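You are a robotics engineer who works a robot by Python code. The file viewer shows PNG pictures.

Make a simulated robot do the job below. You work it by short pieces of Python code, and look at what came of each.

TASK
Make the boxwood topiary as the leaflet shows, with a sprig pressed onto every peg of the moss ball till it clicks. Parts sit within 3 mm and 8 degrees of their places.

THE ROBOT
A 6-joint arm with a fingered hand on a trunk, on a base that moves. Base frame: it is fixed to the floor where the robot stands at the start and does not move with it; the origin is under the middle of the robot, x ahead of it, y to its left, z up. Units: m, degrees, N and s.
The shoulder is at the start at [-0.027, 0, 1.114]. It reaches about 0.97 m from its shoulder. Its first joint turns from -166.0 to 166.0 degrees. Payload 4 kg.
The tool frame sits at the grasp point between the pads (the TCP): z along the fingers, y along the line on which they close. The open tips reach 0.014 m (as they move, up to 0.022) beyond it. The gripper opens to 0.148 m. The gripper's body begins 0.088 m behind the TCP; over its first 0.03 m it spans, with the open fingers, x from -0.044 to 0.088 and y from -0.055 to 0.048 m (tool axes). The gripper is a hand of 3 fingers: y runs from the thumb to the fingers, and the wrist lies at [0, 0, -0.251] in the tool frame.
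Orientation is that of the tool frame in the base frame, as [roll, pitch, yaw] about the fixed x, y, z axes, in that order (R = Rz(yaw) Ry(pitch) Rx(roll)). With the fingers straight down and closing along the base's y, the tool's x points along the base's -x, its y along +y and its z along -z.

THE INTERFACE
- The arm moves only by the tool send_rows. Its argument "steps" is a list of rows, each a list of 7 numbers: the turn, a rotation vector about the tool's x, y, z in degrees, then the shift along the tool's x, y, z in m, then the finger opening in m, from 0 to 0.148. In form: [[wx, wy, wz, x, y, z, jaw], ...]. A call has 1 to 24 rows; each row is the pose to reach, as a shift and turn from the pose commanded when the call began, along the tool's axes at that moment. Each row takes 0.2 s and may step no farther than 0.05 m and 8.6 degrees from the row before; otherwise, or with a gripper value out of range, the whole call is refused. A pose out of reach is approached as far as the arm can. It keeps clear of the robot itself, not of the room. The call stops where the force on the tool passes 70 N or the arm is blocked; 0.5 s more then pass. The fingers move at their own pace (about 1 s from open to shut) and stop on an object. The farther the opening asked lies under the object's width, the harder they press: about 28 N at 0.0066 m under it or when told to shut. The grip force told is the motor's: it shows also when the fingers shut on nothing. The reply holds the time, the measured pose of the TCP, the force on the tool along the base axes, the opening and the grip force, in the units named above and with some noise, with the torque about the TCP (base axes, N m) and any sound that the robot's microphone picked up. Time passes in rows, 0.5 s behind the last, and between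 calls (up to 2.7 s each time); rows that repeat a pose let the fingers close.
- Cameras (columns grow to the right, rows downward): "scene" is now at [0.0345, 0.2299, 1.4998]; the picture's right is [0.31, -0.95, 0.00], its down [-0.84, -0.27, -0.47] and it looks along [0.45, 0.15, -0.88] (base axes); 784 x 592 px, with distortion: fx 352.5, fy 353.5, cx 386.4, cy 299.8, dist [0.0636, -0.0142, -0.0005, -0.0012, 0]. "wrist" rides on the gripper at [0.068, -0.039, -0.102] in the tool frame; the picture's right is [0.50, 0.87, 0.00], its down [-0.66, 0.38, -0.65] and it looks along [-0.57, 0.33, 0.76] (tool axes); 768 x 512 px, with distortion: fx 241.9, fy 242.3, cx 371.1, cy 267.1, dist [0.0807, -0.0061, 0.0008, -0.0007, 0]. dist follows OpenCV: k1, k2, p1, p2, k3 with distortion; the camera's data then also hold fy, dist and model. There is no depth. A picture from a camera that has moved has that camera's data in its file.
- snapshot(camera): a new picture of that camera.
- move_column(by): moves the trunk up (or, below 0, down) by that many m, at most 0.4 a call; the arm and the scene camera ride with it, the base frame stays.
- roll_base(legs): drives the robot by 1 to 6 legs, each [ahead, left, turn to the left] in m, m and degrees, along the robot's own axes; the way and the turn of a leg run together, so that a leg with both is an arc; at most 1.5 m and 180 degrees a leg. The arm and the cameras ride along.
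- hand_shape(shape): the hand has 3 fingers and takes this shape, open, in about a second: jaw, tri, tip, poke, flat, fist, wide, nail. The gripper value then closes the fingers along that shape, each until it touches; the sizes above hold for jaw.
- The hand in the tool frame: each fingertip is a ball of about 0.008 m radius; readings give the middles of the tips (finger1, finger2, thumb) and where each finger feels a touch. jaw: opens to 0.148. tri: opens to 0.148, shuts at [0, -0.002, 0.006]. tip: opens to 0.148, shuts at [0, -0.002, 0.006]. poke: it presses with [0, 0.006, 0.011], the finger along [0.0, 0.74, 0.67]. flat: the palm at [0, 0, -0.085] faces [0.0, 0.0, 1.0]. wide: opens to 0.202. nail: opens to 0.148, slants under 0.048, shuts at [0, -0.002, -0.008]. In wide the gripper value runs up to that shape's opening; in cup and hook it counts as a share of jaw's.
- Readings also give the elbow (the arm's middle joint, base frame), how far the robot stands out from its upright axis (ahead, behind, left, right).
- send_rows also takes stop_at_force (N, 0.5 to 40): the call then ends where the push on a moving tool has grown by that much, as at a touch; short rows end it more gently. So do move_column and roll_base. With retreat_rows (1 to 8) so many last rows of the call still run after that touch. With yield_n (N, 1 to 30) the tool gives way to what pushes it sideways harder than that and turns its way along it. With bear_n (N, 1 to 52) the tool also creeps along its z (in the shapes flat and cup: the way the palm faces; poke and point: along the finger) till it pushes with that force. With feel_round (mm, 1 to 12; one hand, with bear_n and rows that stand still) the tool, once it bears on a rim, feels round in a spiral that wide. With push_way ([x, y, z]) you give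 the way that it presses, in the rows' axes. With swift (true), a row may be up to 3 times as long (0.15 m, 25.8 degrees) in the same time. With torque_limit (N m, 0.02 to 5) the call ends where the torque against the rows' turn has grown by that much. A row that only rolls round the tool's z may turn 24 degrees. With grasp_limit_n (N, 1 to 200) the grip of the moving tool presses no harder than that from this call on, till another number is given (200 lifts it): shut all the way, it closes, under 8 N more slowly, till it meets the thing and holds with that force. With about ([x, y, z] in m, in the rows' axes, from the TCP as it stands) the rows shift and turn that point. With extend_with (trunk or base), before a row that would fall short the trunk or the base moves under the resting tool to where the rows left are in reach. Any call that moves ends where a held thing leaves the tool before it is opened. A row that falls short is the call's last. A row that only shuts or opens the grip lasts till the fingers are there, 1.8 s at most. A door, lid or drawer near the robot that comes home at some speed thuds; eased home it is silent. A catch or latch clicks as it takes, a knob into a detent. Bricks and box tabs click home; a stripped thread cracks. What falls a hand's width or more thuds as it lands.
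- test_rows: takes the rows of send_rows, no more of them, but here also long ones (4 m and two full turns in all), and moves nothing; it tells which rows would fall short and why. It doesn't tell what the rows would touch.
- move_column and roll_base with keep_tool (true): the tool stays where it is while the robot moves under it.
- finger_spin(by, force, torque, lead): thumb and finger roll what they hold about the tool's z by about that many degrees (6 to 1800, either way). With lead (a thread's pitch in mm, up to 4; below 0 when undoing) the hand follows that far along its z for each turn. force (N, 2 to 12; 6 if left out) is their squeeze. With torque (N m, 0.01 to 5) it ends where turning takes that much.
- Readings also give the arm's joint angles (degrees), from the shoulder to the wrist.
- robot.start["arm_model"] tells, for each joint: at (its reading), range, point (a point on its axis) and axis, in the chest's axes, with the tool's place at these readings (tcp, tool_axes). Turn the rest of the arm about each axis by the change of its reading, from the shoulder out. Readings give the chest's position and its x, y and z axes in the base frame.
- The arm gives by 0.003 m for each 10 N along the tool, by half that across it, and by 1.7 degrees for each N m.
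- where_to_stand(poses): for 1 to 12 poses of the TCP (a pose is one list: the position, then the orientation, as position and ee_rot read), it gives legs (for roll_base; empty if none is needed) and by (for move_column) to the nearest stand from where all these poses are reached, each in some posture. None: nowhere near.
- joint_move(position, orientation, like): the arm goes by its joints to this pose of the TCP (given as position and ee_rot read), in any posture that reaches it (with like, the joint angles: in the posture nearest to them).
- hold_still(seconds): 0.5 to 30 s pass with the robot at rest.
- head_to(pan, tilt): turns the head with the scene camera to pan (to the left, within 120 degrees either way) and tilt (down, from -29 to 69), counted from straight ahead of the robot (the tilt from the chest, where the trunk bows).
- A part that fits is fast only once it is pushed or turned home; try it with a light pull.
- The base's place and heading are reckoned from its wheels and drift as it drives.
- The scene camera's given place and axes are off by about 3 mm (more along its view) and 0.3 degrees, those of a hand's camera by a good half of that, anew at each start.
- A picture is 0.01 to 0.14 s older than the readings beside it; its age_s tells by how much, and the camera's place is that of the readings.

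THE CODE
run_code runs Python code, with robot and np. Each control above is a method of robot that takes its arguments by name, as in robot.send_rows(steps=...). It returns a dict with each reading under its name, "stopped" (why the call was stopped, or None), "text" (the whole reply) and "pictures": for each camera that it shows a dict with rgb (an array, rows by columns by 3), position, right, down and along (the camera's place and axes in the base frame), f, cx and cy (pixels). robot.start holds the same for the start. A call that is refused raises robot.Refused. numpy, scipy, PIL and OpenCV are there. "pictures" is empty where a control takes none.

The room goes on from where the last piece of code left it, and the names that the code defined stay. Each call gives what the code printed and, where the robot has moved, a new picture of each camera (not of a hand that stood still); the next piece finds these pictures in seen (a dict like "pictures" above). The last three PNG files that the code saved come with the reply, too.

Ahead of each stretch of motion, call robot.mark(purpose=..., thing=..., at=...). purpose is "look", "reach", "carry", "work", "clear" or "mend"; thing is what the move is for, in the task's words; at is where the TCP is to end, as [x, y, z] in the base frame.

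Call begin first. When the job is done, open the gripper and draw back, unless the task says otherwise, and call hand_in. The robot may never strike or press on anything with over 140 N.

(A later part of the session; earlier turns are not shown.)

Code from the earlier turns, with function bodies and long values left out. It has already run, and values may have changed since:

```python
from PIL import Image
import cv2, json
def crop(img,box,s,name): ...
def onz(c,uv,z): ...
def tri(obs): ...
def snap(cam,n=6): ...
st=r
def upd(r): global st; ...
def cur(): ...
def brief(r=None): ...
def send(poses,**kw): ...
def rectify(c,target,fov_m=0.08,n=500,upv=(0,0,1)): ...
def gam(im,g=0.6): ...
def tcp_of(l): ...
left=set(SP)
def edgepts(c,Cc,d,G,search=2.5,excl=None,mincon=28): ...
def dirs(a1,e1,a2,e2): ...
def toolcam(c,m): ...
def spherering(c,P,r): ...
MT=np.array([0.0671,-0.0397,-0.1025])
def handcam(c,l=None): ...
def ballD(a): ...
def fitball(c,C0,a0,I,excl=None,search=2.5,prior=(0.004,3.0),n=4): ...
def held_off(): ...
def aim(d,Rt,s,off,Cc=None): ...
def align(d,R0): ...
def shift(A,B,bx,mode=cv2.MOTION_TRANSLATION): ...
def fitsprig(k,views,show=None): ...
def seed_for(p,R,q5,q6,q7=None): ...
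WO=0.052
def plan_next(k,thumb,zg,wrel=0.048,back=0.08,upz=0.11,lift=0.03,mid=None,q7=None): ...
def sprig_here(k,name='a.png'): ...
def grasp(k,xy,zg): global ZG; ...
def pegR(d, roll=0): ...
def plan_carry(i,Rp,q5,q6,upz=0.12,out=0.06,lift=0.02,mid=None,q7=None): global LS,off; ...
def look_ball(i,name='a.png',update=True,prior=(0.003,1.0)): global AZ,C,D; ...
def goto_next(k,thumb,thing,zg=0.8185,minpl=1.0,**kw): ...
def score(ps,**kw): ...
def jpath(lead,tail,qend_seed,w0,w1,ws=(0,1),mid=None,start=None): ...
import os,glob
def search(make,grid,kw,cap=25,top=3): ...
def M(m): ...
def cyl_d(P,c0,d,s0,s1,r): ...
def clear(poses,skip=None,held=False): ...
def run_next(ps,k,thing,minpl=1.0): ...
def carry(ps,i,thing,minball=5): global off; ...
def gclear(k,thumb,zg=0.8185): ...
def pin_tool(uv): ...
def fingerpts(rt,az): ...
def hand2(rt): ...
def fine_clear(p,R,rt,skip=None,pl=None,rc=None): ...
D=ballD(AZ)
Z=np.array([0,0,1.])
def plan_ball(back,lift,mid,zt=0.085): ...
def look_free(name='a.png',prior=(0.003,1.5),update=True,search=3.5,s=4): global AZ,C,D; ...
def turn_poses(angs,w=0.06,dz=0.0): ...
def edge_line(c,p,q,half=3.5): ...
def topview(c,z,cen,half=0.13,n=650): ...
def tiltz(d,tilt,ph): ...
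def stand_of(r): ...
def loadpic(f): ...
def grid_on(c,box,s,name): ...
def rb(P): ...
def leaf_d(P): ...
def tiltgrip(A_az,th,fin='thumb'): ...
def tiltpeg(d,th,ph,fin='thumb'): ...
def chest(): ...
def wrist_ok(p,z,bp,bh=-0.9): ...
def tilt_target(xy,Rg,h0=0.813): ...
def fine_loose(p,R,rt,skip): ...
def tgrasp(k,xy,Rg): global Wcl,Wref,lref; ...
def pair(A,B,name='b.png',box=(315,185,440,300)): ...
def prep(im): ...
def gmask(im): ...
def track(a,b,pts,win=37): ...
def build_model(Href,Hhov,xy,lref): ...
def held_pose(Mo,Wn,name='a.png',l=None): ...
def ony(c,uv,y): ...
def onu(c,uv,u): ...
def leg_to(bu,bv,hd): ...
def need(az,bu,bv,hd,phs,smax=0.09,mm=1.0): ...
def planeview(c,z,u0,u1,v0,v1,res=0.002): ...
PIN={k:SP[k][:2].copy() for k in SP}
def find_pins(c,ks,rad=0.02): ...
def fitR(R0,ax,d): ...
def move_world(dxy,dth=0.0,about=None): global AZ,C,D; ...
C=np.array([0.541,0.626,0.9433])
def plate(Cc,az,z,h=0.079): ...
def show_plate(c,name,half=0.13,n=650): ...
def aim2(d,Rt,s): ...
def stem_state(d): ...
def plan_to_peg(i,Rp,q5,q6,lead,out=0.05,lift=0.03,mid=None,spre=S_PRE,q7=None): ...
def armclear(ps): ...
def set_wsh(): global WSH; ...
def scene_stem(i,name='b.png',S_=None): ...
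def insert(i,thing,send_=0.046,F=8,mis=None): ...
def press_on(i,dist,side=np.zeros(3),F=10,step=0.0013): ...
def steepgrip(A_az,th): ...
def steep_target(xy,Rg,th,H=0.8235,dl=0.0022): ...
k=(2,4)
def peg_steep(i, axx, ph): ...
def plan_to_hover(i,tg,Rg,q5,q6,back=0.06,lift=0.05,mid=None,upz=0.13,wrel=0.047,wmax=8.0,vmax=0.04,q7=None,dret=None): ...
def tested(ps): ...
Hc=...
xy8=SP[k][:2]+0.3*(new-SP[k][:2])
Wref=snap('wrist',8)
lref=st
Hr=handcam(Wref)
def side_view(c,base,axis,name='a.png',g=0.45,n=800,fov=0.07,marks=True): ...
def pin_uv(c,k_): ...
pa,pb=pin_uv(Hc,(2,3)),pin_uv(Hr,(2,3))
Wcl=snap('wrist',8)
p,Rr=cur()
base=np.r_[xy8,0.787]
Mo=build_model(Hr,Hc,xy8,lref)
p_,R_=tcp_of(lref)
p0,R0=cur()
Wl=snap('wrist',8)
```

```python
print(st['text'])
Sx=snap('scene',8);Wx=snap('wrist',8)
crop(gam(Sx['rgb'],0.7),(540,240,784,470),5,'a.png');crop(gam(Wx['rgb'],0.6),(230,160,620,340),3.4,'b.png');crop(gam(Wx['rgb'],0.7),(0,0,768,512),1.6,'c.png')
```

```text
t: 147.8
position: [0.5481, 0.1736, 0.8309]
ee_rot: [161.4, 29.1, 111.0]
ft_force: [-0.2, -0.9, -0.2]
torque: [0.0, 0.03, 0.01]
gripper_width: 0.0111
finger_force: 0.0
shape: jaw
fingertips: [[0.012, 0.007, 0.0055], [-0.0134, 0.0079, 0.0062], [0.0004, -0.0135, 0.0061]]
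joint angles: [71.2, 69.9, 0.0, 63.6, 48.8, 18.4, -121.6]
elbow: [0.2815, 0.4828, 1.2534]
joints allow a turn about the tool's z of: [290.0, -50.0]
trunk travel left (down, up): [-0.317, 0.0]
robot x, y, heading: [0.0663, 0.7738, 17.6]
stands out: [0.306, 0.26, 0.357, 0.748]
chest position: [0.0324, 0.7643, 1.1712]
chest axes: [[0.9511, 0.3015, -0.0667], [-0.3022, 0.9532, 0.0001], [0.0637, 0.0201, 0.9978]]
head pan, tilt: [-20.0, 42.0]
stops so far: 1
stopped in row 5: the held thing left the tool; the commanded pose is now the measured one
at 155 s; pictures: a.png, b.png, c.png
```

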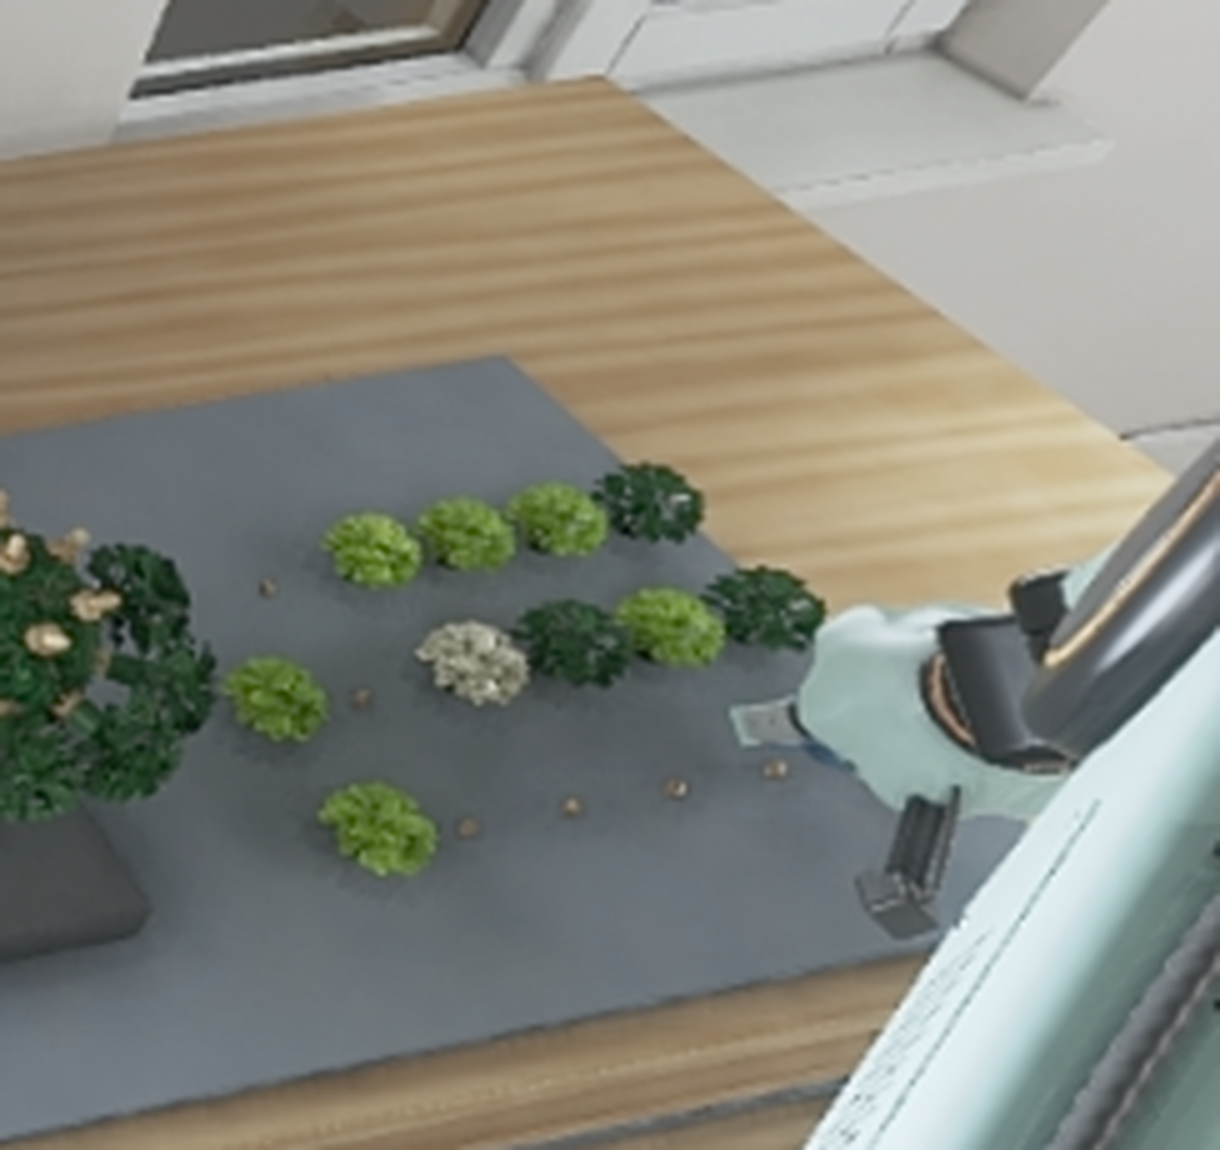

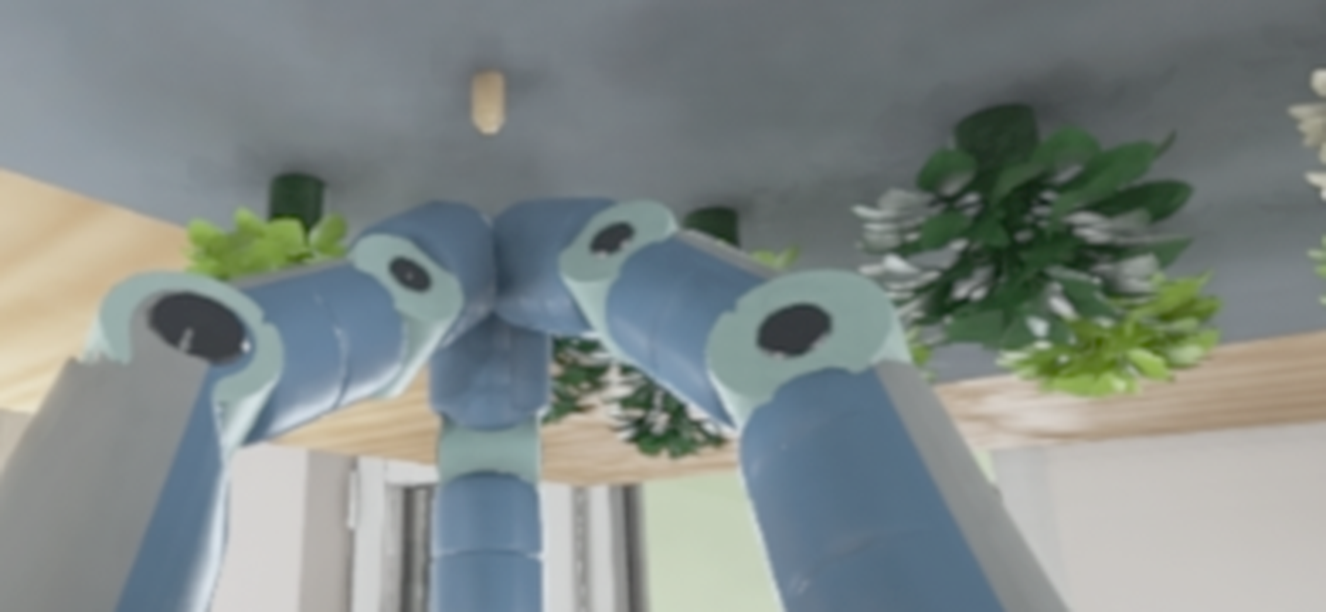

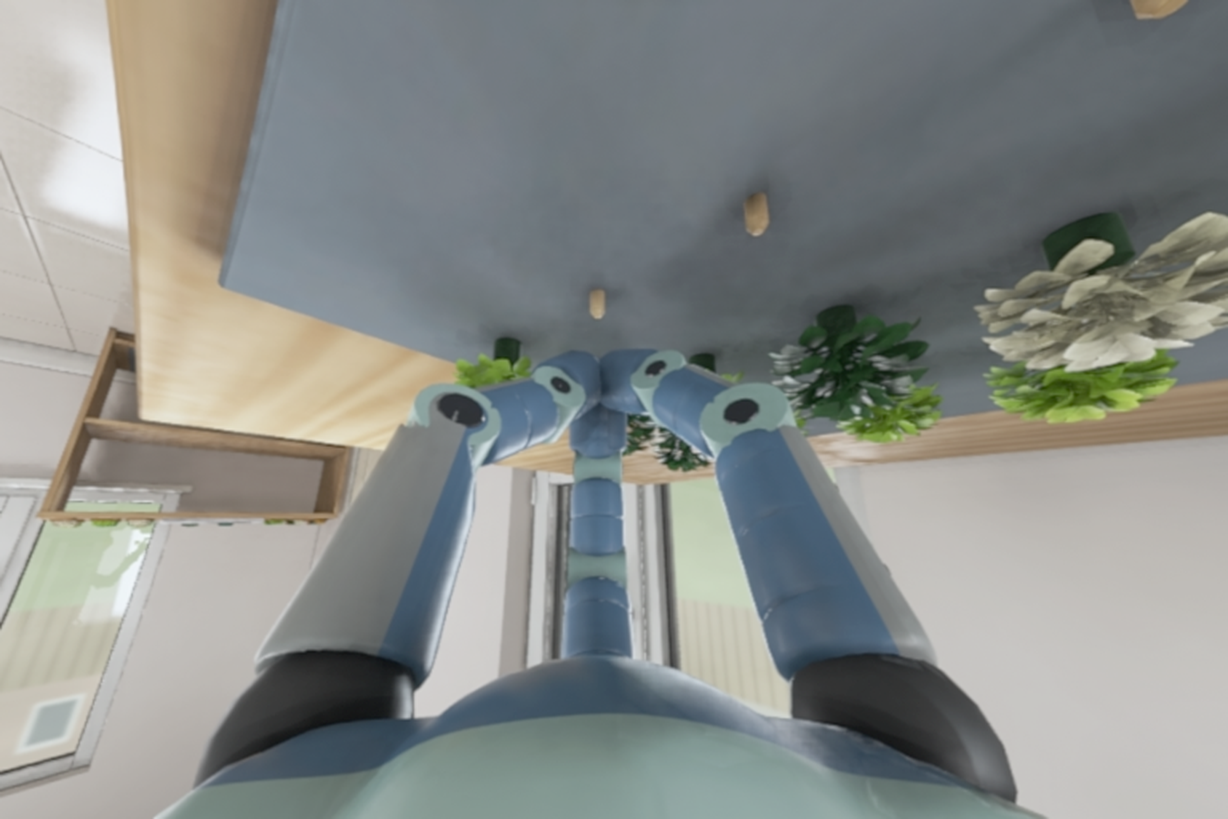

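```python
L=sorted(glob.glob('pics/*_scene.json'));print(L[-14:])
old=[loadpic(f) for f in L[-14:-8]]
ref=old[0]['rgb'].astype(float)
df=np.abs(cv2.GaussianBlur(Sx['rgb'].astype(np.float32),(0,0),1)-cv2.GaussianBlur(ref.astype(np.float32),(0,0),1)).max(2)
Image.fromarray(np.hstack([gam(Sx['rgb'],0.8),np.repeat(np.clip(df*5,0,255).astype(np.uint8)[...,None],3,2)])).save('a.png')
robot.mark(purpose="look",thing="dark sprig that sprang from the hand",at=[float(v) for v in cur()[0]])
r=upd(robot.head_to(pan=-60,tilt=62));print(r['text'])
```

```text
['pics/355_scene.json', 'pics/361_scene.json', 'pics/367_scene.json', 'pics/377_scene.json', 'pics/387_scene.json', 'pics/397_scene.json', 'pics/398_scene.json', 'pics/399_scene.json', 'pics/400_scene.json', 'pics/401_scene.json', 'pics/402_scene.json', 'pics/403_scene.json', 'pics/404_scene.json', 'pics/405_scene.json']
t: 156.2
position: [0.548, 0.1737, 0.831]
ee_rot: [161.4, 29.1, 111.0]
ft_force: [0.9, -0.6, 0.1]
torque: [0.02, -0.02, -0.01]
gripper_width: 0.0
finger_force: 14.9
shape: jaw
fingertips: [[0.0058, 0.0037, 0.0059], [-0.0065, 0.0039, 0.0063], [-0.0009, -0.0052, 0.0063]]
joint angles: [71.2, 69.9, 0.0, 63.6, 48.8, 18.4, -121.6]
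elbow: [0.2815, 0.4828, 1.2534]
trunk travel left (down, up): [-0.317, 0.0]
robot x, y, heading: [0.0663, 0.7739, 17.6]
stands out: [0.302, 0.26, 0.328, 0.743]
chest position: [0.0324, 0.7644, 1.1712]
chest axes: [[0.9511, 0.3015, -0.0668], [-0.3022, 0.9532, 0.0], [0.0637, 0.0202, 0.9978]]
head pan, tilt: [-60.0, 62.0]
stops so far: 1
at 156 s; pictures: scene, wrist, a.png
```

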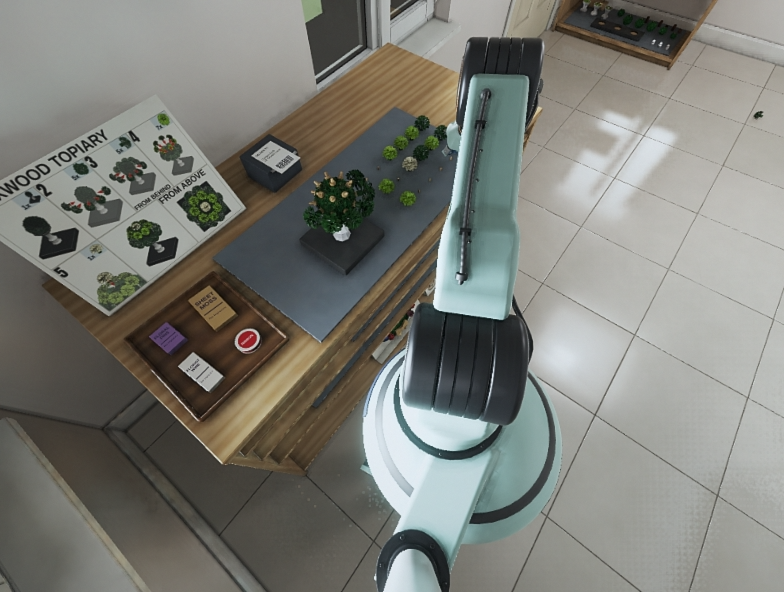

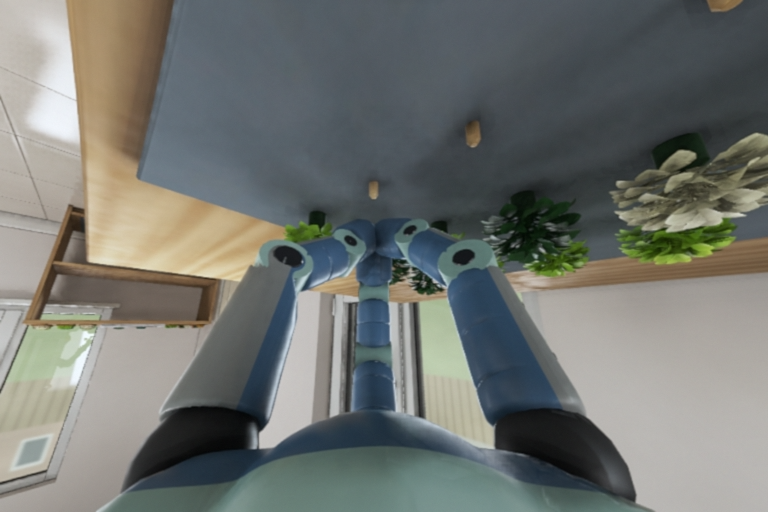

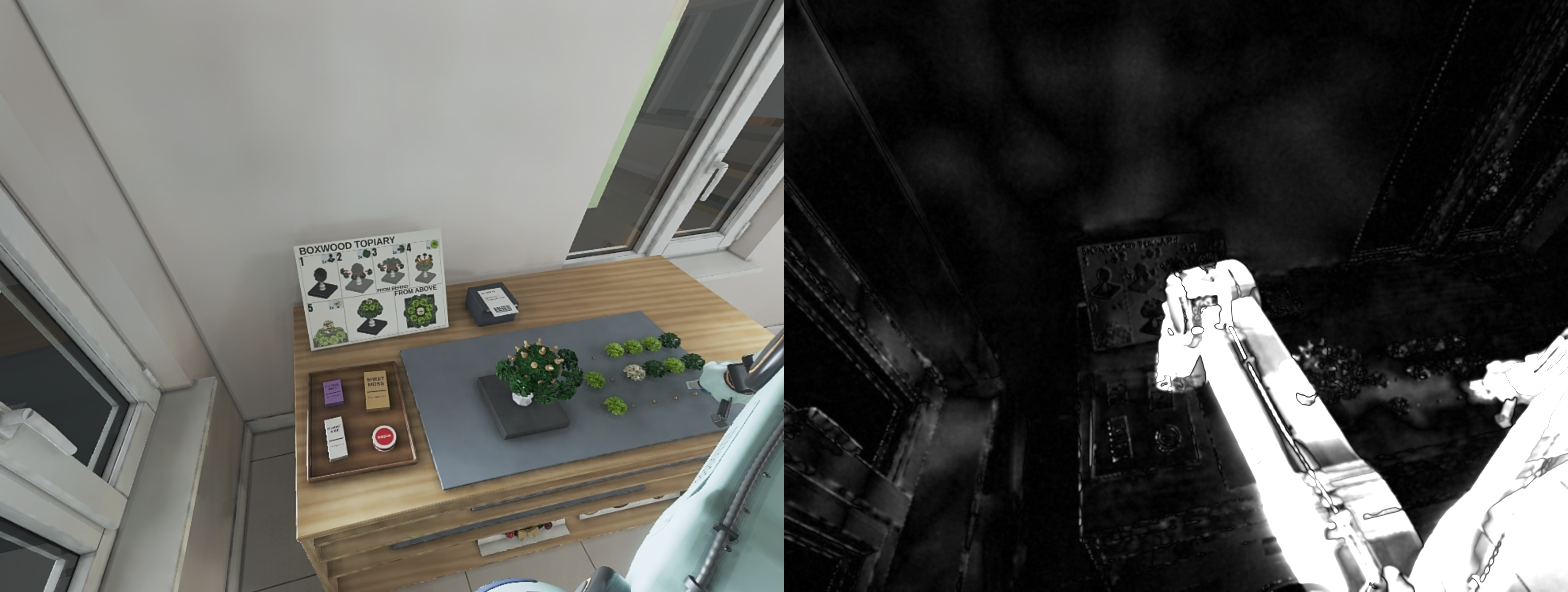

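```python
import inspect
r=robot.snapshot(camera='scene')
print(r.keys())
sc=r['pictures']['scene']
print({k:v for k,v in sc.items() if k!='rgb'})
from PIL import Image
im=Image.fromarray(sc['rgb']); im.resize((1568,1184),Image.LANCZOS).save('full.png')
im.crop((724,84,784,144)).resize((900,900),Image.BICUBIC).save('zoom.png')
print(onz(sc,(759,114),0.02))
print(r['text'])
```

```text
dict_keys(['stopped', 'text', 'taken', 'pictures'])
{'position': array([0.0191, 0.9224, 1.5542]), 'right': array([-0.6743, -0.7385,  0.    ]), 'down': array([-0.6522,  0.5955, -0.4691]), 'along': array([ 0.3464, -0.3163, -0.8831]), 'f': 352.5, 'cx': 386.4, 'cy': 299.8, 'fy': 353.5, 'dist': array([ 0.0636, -0.0142, -0.0005, -0.0012,  0.    ]), 'model': 'radial', 'age_s': 0.095}
[ 0.0063 -2.2722  0.02  ]
taken
at 159 s; pictures: full.png, zoom.png
```

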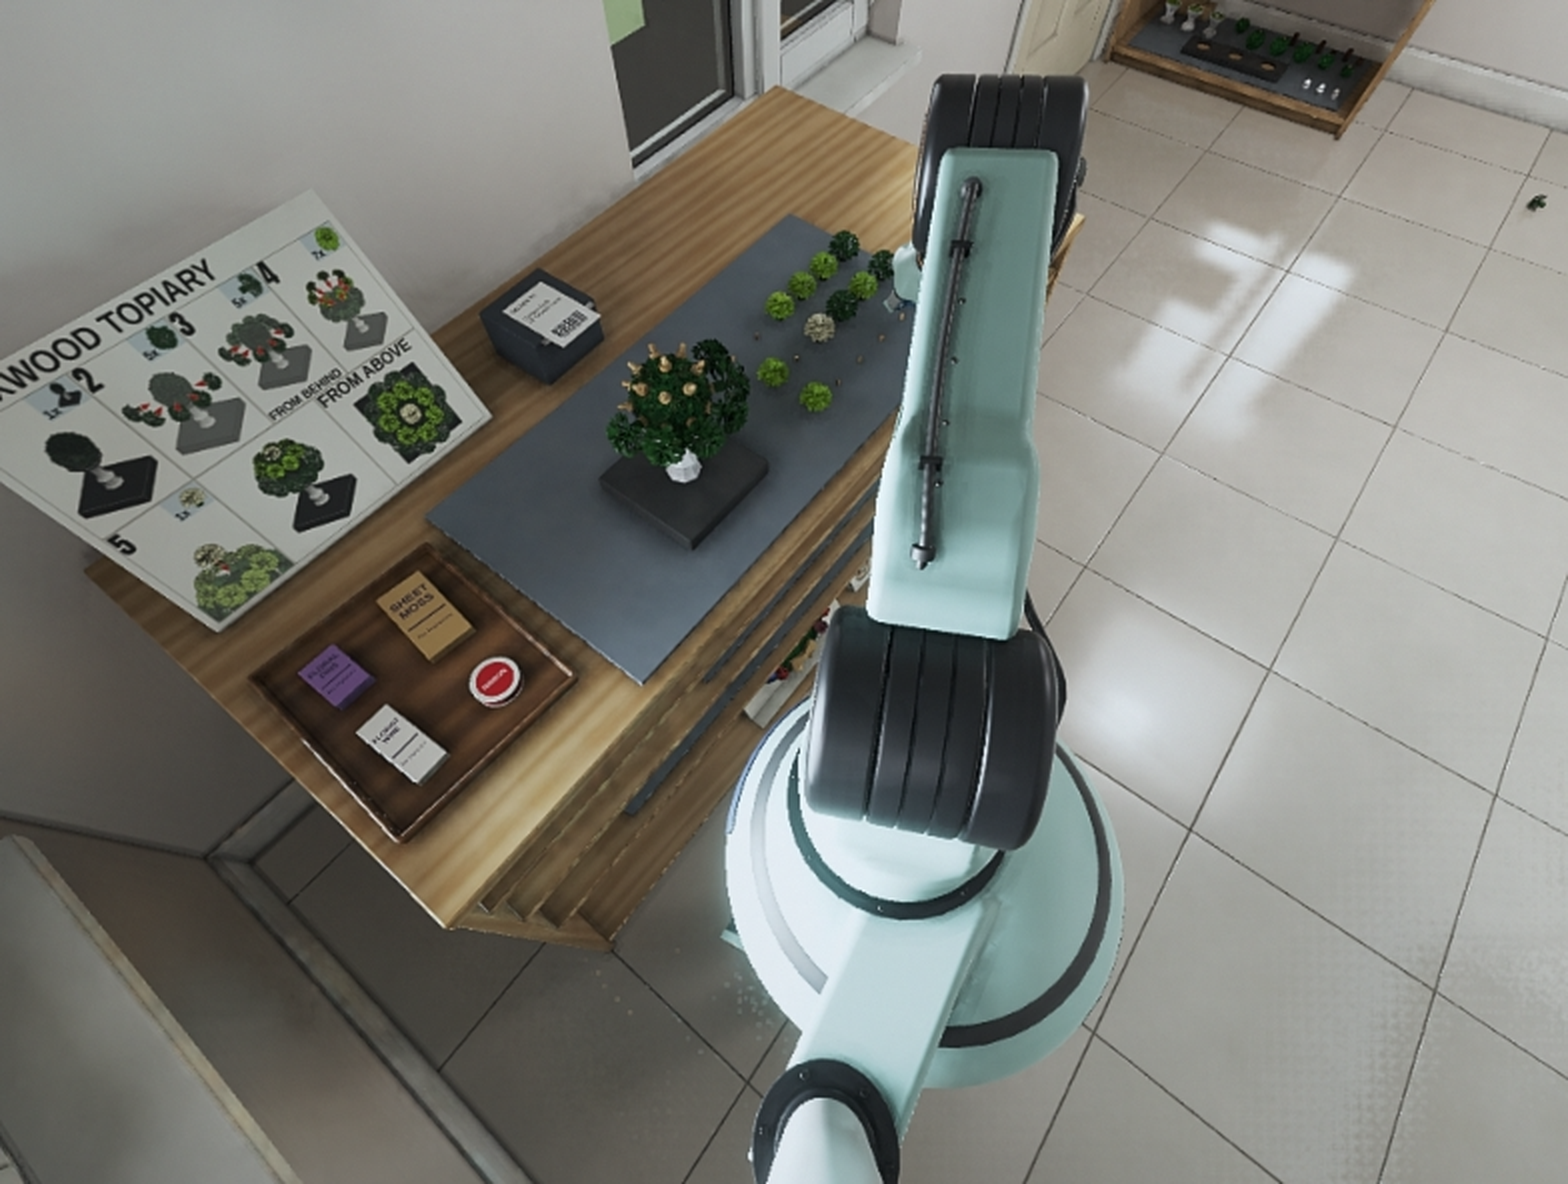

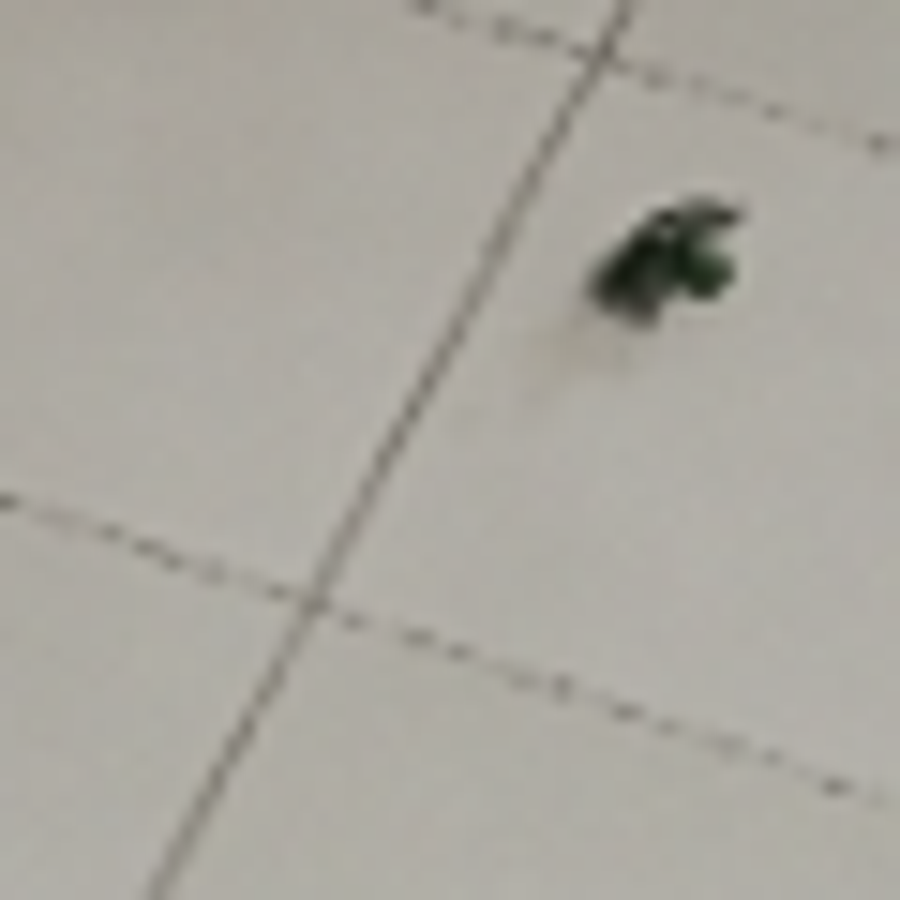

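```python
r=robot.snapshot(camera='scene'); sc=r['pictures']['scene']
Image.fromarray(sc['rgb']).crop((724,70,784,130)).resize((900,900),Image.BICUBIC).save('zoom.png')
print(onz(sc,(768.5,101.5),0.02))
print(st if not callable(st) else 'st callable')
import types
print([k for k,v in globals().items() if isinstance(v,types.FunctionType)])
print(robot.start['text'])
```

```text
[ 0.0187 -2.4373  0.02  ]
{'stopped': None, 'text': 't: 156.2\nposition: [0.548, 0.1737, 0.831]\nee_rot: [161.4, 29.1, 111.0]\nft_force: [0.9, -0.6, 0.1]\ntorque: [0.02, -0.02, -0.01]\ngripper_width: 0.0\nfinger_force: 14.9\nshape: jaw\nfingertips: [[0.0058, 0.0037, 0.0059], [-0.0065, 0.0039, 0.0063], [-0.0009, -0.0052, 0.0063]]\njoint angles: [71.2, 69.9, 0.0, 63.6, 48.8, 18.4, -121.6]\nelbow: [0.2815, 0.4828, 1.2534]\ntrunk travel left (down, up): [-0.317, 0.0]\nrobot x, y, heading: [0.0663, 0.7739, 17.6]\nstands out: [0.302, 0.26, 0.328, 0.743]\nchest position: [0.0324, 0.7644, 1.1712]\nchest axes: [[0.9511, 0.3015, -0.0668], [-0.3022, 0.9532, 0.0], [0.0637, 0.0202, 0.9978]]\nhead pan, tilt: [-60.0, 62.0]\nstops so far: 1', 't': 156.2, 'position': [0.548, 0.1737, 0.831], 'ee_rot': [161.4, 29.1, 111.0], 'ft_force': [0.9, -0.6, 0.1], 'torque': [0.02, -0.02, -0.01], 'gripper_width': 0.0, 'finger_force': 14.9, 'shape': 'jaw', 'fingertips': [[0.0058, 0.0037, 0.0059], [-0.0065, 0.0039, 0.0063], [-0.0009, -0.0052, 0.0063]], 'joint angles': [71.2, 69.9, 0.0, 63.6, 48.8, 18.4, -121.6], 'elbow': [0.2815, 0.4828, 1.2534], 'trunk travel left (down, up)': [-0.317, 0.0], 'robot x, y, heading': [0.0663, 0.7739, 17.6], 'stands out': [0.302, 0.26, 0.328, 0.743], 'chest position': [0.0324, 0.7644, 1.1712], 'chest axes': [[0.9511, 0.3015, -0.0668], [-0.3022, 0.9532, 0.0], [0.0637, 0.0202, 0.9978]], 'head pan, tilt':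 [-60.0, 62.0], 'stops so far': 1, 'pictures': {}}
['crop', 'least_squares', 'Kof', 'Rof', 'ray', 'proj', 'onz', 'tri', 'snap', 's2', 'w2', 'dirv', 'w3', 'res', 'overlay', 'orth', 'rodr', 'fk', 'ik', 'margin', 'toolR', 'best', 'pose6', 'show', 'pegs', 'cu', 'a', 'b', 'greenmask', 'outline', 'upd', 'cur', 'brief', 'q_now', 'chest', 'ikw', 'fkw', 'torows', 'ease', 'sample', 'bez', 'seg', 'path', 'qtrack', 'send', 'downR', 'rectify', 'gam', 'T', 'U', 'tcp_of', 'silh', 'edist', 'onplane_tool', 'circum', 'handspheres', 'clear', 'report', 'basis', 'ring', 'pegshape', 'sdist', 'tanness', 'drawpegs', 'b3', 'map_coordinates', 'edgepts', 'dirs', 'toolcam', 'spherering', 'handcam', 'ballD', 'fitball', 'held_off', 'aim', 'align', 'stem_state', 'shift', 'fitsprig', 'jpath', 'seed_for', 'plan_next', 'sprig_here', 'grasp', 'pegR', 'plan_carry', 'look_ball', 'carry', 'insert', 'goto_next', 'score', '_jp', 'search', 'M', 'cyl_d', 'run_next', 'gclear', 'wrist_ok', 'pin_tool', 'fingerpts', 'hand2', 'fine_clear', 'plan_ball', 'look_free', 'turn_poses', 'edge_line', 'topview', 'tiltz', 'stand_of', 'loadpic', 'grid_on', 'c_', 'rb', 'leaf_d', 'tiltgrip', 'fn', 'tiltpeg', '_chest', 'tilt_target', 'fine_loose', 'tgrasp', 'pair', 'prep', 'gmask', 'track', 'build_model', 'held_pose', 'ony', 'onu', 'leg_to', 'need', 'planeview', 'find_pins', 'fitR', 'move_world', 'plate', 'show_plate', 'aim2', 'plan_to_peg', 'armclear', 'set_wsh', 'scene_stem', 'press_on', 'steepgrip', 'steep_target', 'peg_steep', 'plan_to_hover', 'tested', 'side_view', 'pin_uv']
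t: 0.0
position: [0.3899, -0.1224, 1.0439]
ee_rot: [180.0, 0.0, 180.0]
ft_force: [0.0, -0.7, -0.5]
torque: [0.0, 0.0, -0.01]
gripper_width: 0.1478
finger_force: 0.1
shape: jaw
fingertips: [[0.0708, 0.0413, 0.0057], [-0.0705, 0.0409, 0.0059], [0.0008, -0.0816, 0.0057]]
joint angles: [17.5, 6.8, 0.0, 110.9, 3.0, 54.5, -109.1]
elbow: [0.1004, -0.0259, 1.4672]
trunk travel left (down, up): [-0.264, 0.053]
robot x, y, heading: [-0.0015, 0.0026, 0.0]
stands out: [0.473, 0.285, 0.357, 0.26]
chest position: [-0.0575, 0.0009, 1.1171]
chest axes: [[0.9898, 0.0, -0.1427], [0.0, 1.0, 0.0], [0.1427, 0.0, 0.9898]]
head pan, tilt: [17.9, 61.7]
at 159 s; pictures: zoom.png
```

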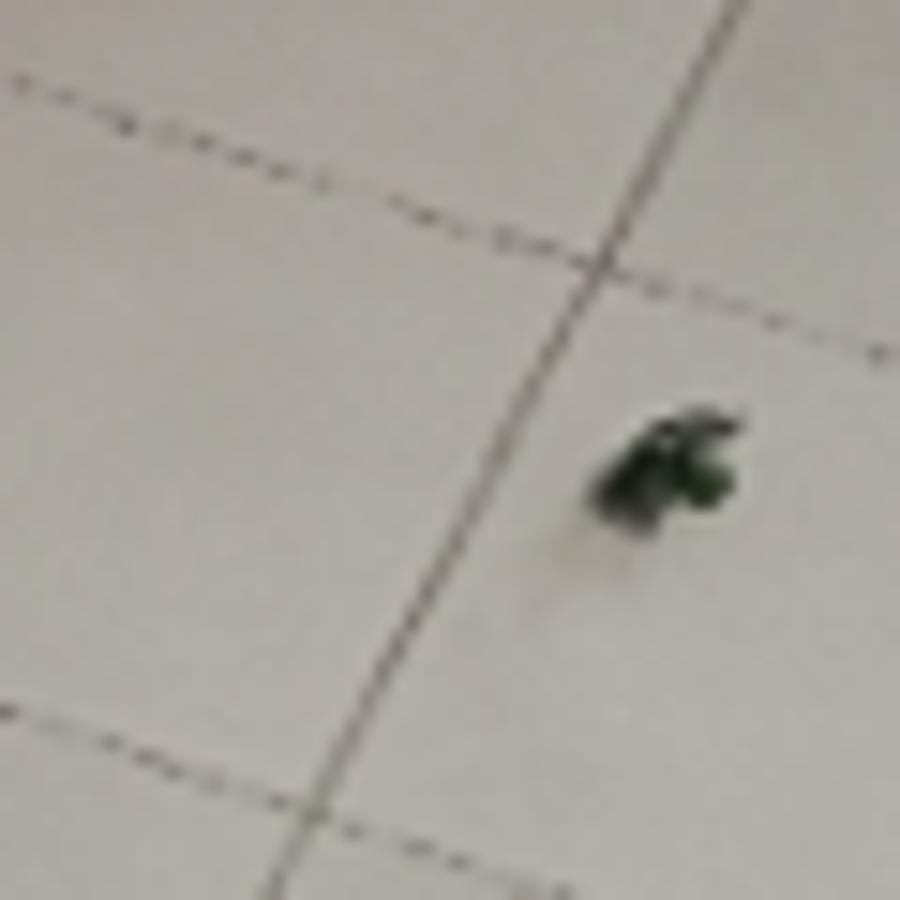

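```python
for z in (0.02,0.04):
  for yaw in (0,90,180,-90):
    try:
        r=robot.where_to_stand(poses=[[0.02,-2.44,z,180,0,yaw]])
        print(z,yaw,r['text'])
    except Exception as e: print(z,yaw,'ERR',e)
am=robot.start['arm_model']; print(am)
```

```text
0.02 0 legs: None
by: None
0.02 90 legs: None
by: None
0.02 180 legs: None
by: None
0.02 -90 legs: None
by: None
0.04 0 legs: None
by: None
0.04 90 legs: None
by: None
0.04 180 legs: None
by: None
0.04 -90 legs: None
by: None
{'at': [17.48, 6.83, 0.0, 110.89, 3.02, 54.48, -109.07], 'range': [[-164.0, 164.0], [-84.0, 118.0], [0.0, 0.0], [2.0, 147.0], [-164.0, 164.0], [-115.0, 115.0], [-172.0, 172.0]], 'point': [[0.03, 0.0, -0.1675], [0.03, 0.0, 0.0], [0.0427, -0.004, 0.1115], [0.1085, -0.0247, 0.3672], [0.2187, -0.0594, 0.3494], [0.4172, -0.1219, 0.2401], [0.4272, -0.1219, 0.1708]], 'axis': [[0.0, 0.0, -1.0], [0.3003, 0.9538, 0.0], [0.0, 0.0, 0.0], [0.3003, 0.9538, 0.0], [0.8444, -0.2658, -0.4651], [0.3233, 0.9452, 0.0467], [0.1428, 0.0, -0.9898]], 'slides': [False, False, False, False, False, False, False], 'tcp': [0.453, -0.1219, -0.008], 'tool_axes': [[-0.9898, 0.0, -0.1428], [0.0, 1.0, 0.0], [0.1428, 0.0, -0.9898]]}
at 159 s; pictures: scene, wrist
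```

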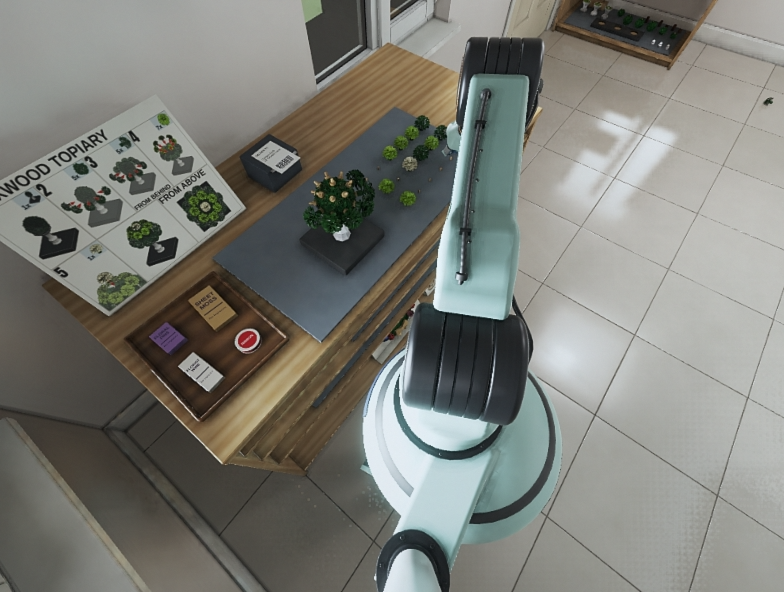

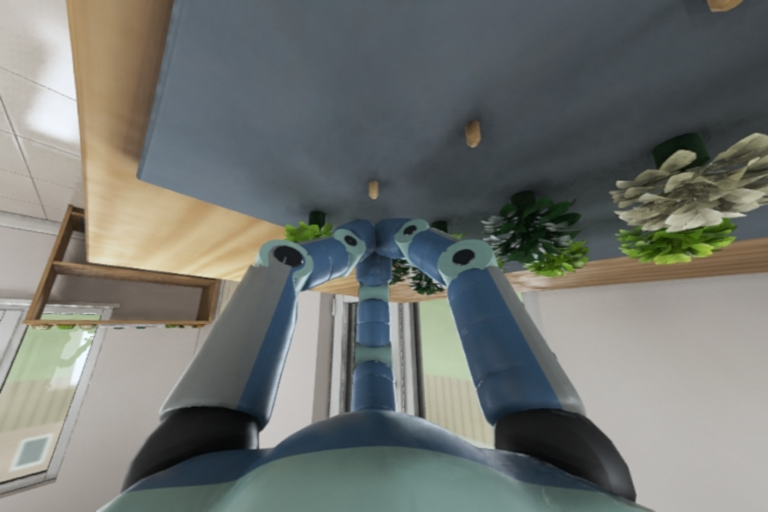

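```python
bx,by,bh=st['robot x, y, heading']
for z in (0.02,0.06,0.1,0.2,0.3):
  for dist in (0.45,):
    for (rp) in ([180,0,bh+180],[180,0,bh],[180,-20,bh],[180,20,bh]):
        h=np.radians(bh)
        p=[bx+dist*np.cos(h),by+dist*np.sin(h),z]
        try:
            r=robot.where_to_stand(poses=[p+rp])
            print(z,dist,rp,r['text'].replace('\n',' | '))
        except Exception as e: print(z,'ERR',e)
```

```text
0.02 0.45 [180, 0, 197.6] legs: None | by: None
0.02 0.45 [180, 0, 17.6] legs: None | by: None
0.02 0.45 [180, -20, 17.6] legs: None | by: None
0.02 0.45 [180, 20, 17.6] legs: None | by: None
0.06 0.45 [180, 0, 197.6] legs: None | by: None
0.06 0.45 [180, 0, 17.6] legs: None | by: None
0.06 0.45 [180, -20, 17.6] legs: [] | by: -0.3
0.06 0.45 [180, 20, 17.6] legs: None | by: None
0.1 0.45 [180, 0, 197.6] legs: None | by: None
0.1 0.45 [180, 0, 17.6] legs: None | by: None
0.1 0.45 [180, -20, 17.6] legs: [] | by: -0.3
0.1 0.45 [180, 20, 17.6] legs: None | by: None
0.2 0.45 [180, 0, 197.6] legs: [] | by: -0.3
0.2 0.45 [180, 0, 17.6] legs: [] | by: -0.3
0.2 0.45 [180, -20, 17.6] legs: [] | by: -0.3
0.2 0.45 [180, 20, 17.6] legs: None | by: None
0.3 0.45 [180, 0, 197.6] legs: [] | by: -0.3
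0.3 0.45 [180, 0, 17.6] legs: [] | by: -0.3
0.3 0.45 [180, -20, 17.6] legs: [] | by: -0.3
0.3 0.45 [180, 20, 17.6] legs: [] | by: -0.3
at 159 s; pictures: scene, wrist
```

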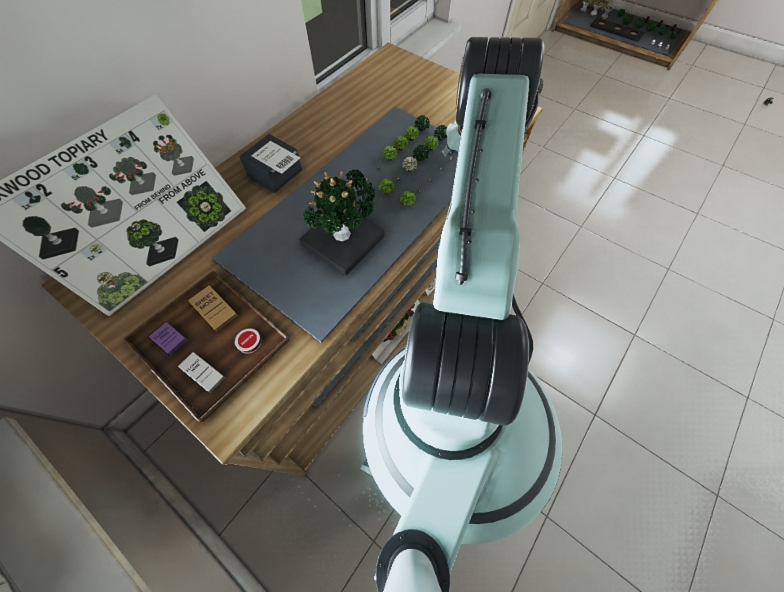

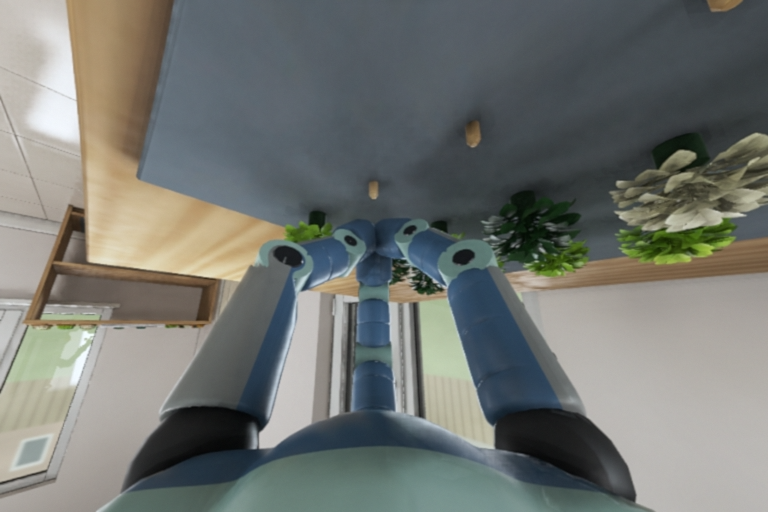

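```python
import time
from scipy.spatial.transform import Rotation as Rot
t0=time.time()
h=np.radians(bh); fw=np.array([np.cos(h),np.sin(h),0]); lf=np.array([-np.sin(h),np.cos(h),0])
for z in (0.02,):
  for pitch in (-10,-15,-20,-25,-30,-35,-40,-50):
    row=[]
    for dist in (0.35,0.4,0.45,0.5,0.55):
        p=np.array([bx,by,z])+fw*dist
        r=robot.where_to_stand(poses=[list(p)+[180,pitch,bh]])
        row.append(str(r.get('legs'))+'/'+str(r.get('by')))
    print(z,pitch,row)
    if time.time()-t0>100: break
print(time.time()-t0)
```

```text
0.02 -10 ['[]/-0.3', 'None/None', 'None/None', 'None/None', 'None/None']
0.02 -15 ['[]/-0.3', 'None/None', 'None/None', 'None/None', 'None/None']
0.02 -20 ['[]/-0.3', 'None/None', 'None/None', 'None/None', 'None/None']
0.02 -25 ['[]/-0.3', 'None/None', 'None/None', 'None/None', 'None/None']
0.02 -30 ['None/None', 'None/None', 'None/None', 'None/None', 'None/None']
0.02 -35 ['None/None', 'None/None', 'None/None', 'None/None', 'None/None']
0.02 -40 ['None/None', 'None/None', 'None/None', 'None/None', 'None/None']
0.02 -50 ['None/None', 'None/None', 'None/None', 'None/None', 'None/None']
6.968058824539185
at 159 s; pictures: scene, wrist
```

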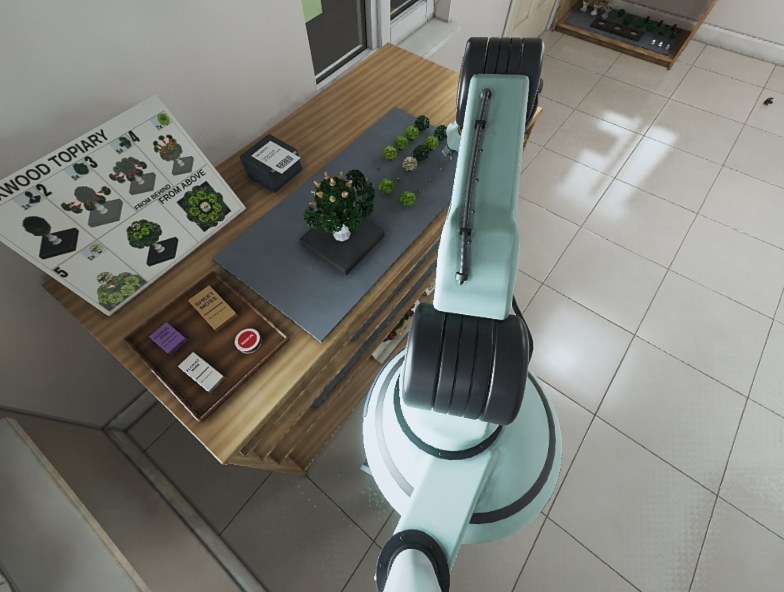

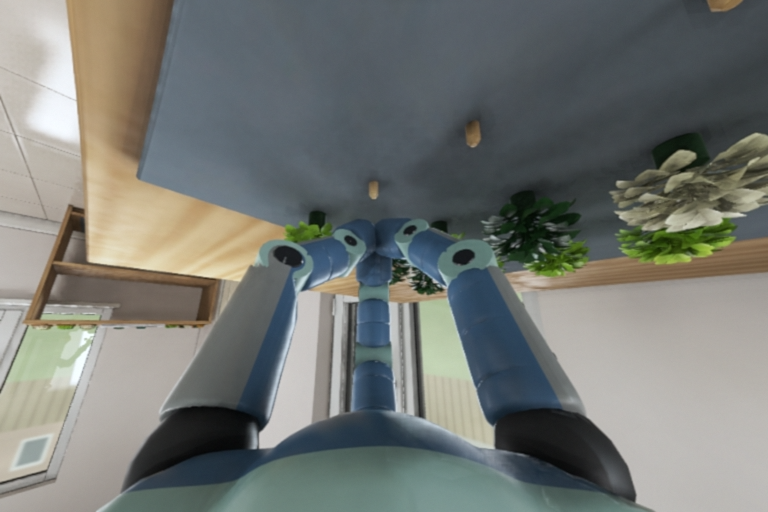

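```python
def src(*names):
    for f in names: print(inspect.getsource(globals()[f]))
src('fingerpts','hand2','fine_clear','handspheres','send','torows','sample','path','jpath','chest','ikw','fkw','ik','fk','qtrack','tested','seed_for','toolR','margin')
```

```text
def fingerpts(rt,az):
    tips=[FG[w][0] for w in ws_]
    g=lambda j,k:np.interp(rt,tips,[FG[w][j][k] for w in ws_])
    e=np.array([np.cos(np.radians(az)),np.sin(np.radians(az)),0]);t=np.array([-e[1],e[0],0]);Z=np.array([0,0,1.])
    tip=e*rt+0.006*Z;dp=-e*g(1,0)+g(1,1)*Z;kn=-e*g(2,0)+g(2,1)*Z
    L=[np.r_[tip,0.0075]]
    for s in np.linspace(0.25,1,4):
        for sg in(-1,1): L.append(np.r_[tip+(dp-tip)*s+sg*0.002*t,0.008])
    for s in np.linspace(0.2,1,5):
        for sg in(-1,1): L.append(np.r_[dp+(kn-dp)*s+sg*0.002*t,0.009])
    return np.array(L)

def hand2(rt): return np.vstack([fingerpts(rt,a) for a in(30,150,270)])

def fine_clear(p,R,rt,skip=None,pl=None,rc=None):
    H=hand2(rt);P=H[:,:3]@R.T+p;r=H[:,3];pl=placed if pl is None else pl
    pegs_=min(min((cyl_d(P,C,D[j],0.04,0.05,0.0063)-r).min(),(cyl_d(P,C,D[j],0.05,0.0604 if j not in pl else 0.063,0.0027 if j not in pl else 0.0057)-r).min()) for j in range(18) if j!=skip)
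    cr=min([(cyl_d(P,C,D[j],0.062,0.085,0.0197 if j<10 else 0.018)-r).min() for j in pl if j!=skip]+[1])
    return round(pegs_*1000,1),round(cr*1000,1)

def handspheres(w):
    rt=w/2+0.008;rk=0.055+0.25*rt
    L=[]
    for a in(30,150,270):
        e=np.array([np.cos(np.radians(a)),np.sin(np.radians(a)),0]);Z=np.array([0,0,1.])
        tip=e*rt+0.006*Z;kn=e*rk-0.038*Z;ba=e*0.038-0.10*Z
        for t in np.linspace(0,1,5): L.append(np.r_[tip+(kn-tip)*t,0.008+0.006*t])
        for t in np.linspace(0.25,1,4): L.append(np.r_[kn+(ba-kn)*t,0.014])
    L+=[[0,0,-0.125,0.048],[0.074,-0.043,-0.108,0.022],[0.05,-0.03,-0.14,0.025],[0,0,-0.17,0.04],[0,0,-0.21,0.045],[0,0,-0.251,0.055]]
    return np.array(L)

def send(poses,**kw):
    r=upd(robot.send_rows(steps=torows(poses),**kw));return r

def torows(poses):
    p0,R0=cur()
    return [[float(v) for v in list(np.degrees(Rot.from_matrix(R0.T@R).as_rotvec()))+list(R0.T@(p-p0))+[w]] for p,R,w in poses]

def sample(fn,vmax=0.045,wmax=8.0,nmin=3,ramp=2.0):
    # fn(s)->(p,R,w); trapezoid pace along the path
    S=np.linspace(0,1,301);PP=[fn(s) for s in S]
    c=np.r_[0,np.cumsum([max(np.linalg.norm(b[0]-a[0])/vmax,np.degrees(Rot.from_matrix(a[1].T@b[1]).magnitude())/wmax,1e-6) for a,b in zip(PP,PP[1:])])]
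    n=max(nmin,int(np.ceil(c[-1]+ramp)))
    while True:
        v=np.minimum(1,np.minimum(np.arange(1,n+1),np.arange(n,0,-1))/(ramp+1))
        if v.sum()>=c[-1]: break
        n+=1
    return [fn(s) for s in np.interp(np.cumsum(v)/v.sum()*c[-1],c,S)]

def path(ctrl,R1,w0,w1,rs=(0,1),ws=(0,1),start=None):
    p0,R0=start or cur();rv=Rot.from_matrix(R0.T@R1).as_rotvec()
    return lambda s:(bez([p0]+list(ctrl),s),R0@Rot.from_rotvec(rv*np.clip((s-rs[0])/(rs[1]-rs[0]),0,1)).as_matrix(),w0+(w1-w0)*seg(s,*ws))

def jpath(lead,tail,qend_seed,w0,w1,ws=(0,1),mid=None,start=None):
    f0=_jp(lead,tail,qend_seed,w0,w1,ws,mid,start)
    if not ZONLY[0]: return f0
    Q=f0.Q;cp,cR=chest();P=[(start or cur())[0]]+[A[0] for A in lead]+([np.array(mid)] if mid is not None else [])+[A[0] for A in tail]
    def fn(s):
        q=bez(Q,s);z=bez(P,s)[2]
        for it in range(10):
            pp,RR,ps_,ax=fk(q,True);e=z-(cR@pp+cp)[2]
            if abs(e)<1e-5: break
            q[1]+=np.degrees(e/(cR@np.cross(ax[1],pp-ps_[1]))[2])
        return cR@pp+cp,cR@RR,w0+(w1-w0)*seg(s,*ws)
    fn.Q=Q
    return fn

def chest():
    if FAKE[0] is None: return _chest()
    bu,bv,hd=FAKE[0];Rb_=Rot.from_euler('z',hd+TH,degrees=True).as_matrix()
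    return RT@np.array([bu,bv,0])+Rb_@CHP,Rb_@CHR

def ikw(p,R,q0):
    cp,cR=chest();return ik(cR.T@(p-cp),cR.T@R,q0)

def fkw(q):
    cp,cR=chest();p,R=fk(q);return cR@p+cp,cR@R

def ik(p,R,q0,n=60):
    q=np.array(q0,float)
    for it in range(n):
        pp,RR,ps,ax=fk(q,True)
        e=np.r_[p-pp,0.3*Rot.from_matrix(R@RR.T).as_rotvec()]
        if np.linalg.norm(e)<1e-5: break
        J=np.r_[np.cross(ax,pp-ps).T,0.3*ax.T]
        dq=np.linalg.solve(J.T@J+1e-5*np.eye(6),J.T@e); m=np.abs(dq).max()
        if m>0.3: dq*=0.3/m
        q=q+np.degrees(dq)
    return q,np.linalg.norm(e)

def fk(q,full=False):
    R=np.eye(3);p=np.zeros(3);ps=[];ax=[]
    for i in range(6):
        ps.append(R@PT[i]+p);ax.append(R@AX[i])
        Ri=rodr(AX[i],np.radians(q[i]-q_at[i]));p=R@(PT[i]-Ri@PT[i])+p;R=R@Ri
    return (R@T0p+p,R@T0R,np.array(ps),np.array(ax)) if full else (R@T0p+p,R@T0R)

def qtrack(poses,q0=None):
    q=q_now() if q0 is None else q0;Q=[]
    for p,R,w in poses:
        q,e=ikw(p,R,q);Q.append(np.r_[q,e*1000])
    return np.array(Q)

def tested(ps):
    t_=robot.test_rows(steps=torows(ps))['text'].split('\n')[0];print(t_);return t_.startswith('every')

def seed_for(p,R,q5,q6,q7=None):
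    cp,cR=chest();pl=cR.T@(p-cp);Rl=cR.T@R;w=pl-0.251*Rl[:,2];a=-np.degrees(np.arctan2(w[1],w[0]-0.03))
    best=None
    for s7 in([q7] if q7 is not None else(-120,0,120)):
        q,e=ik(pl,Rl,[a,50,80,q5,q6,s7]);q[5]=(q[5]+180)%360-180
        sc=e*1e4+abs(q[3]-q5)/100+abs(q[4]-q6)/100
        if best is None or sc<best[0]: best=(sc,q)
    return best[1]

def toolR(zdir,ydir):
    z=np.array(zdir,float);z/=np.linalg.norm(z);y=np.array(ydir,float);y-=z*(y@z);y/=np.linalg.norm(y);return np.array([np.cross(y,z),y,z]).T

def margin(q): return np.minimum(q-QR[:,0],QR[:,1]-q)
at 159 s; pictures: none, as the robot has not moved
```

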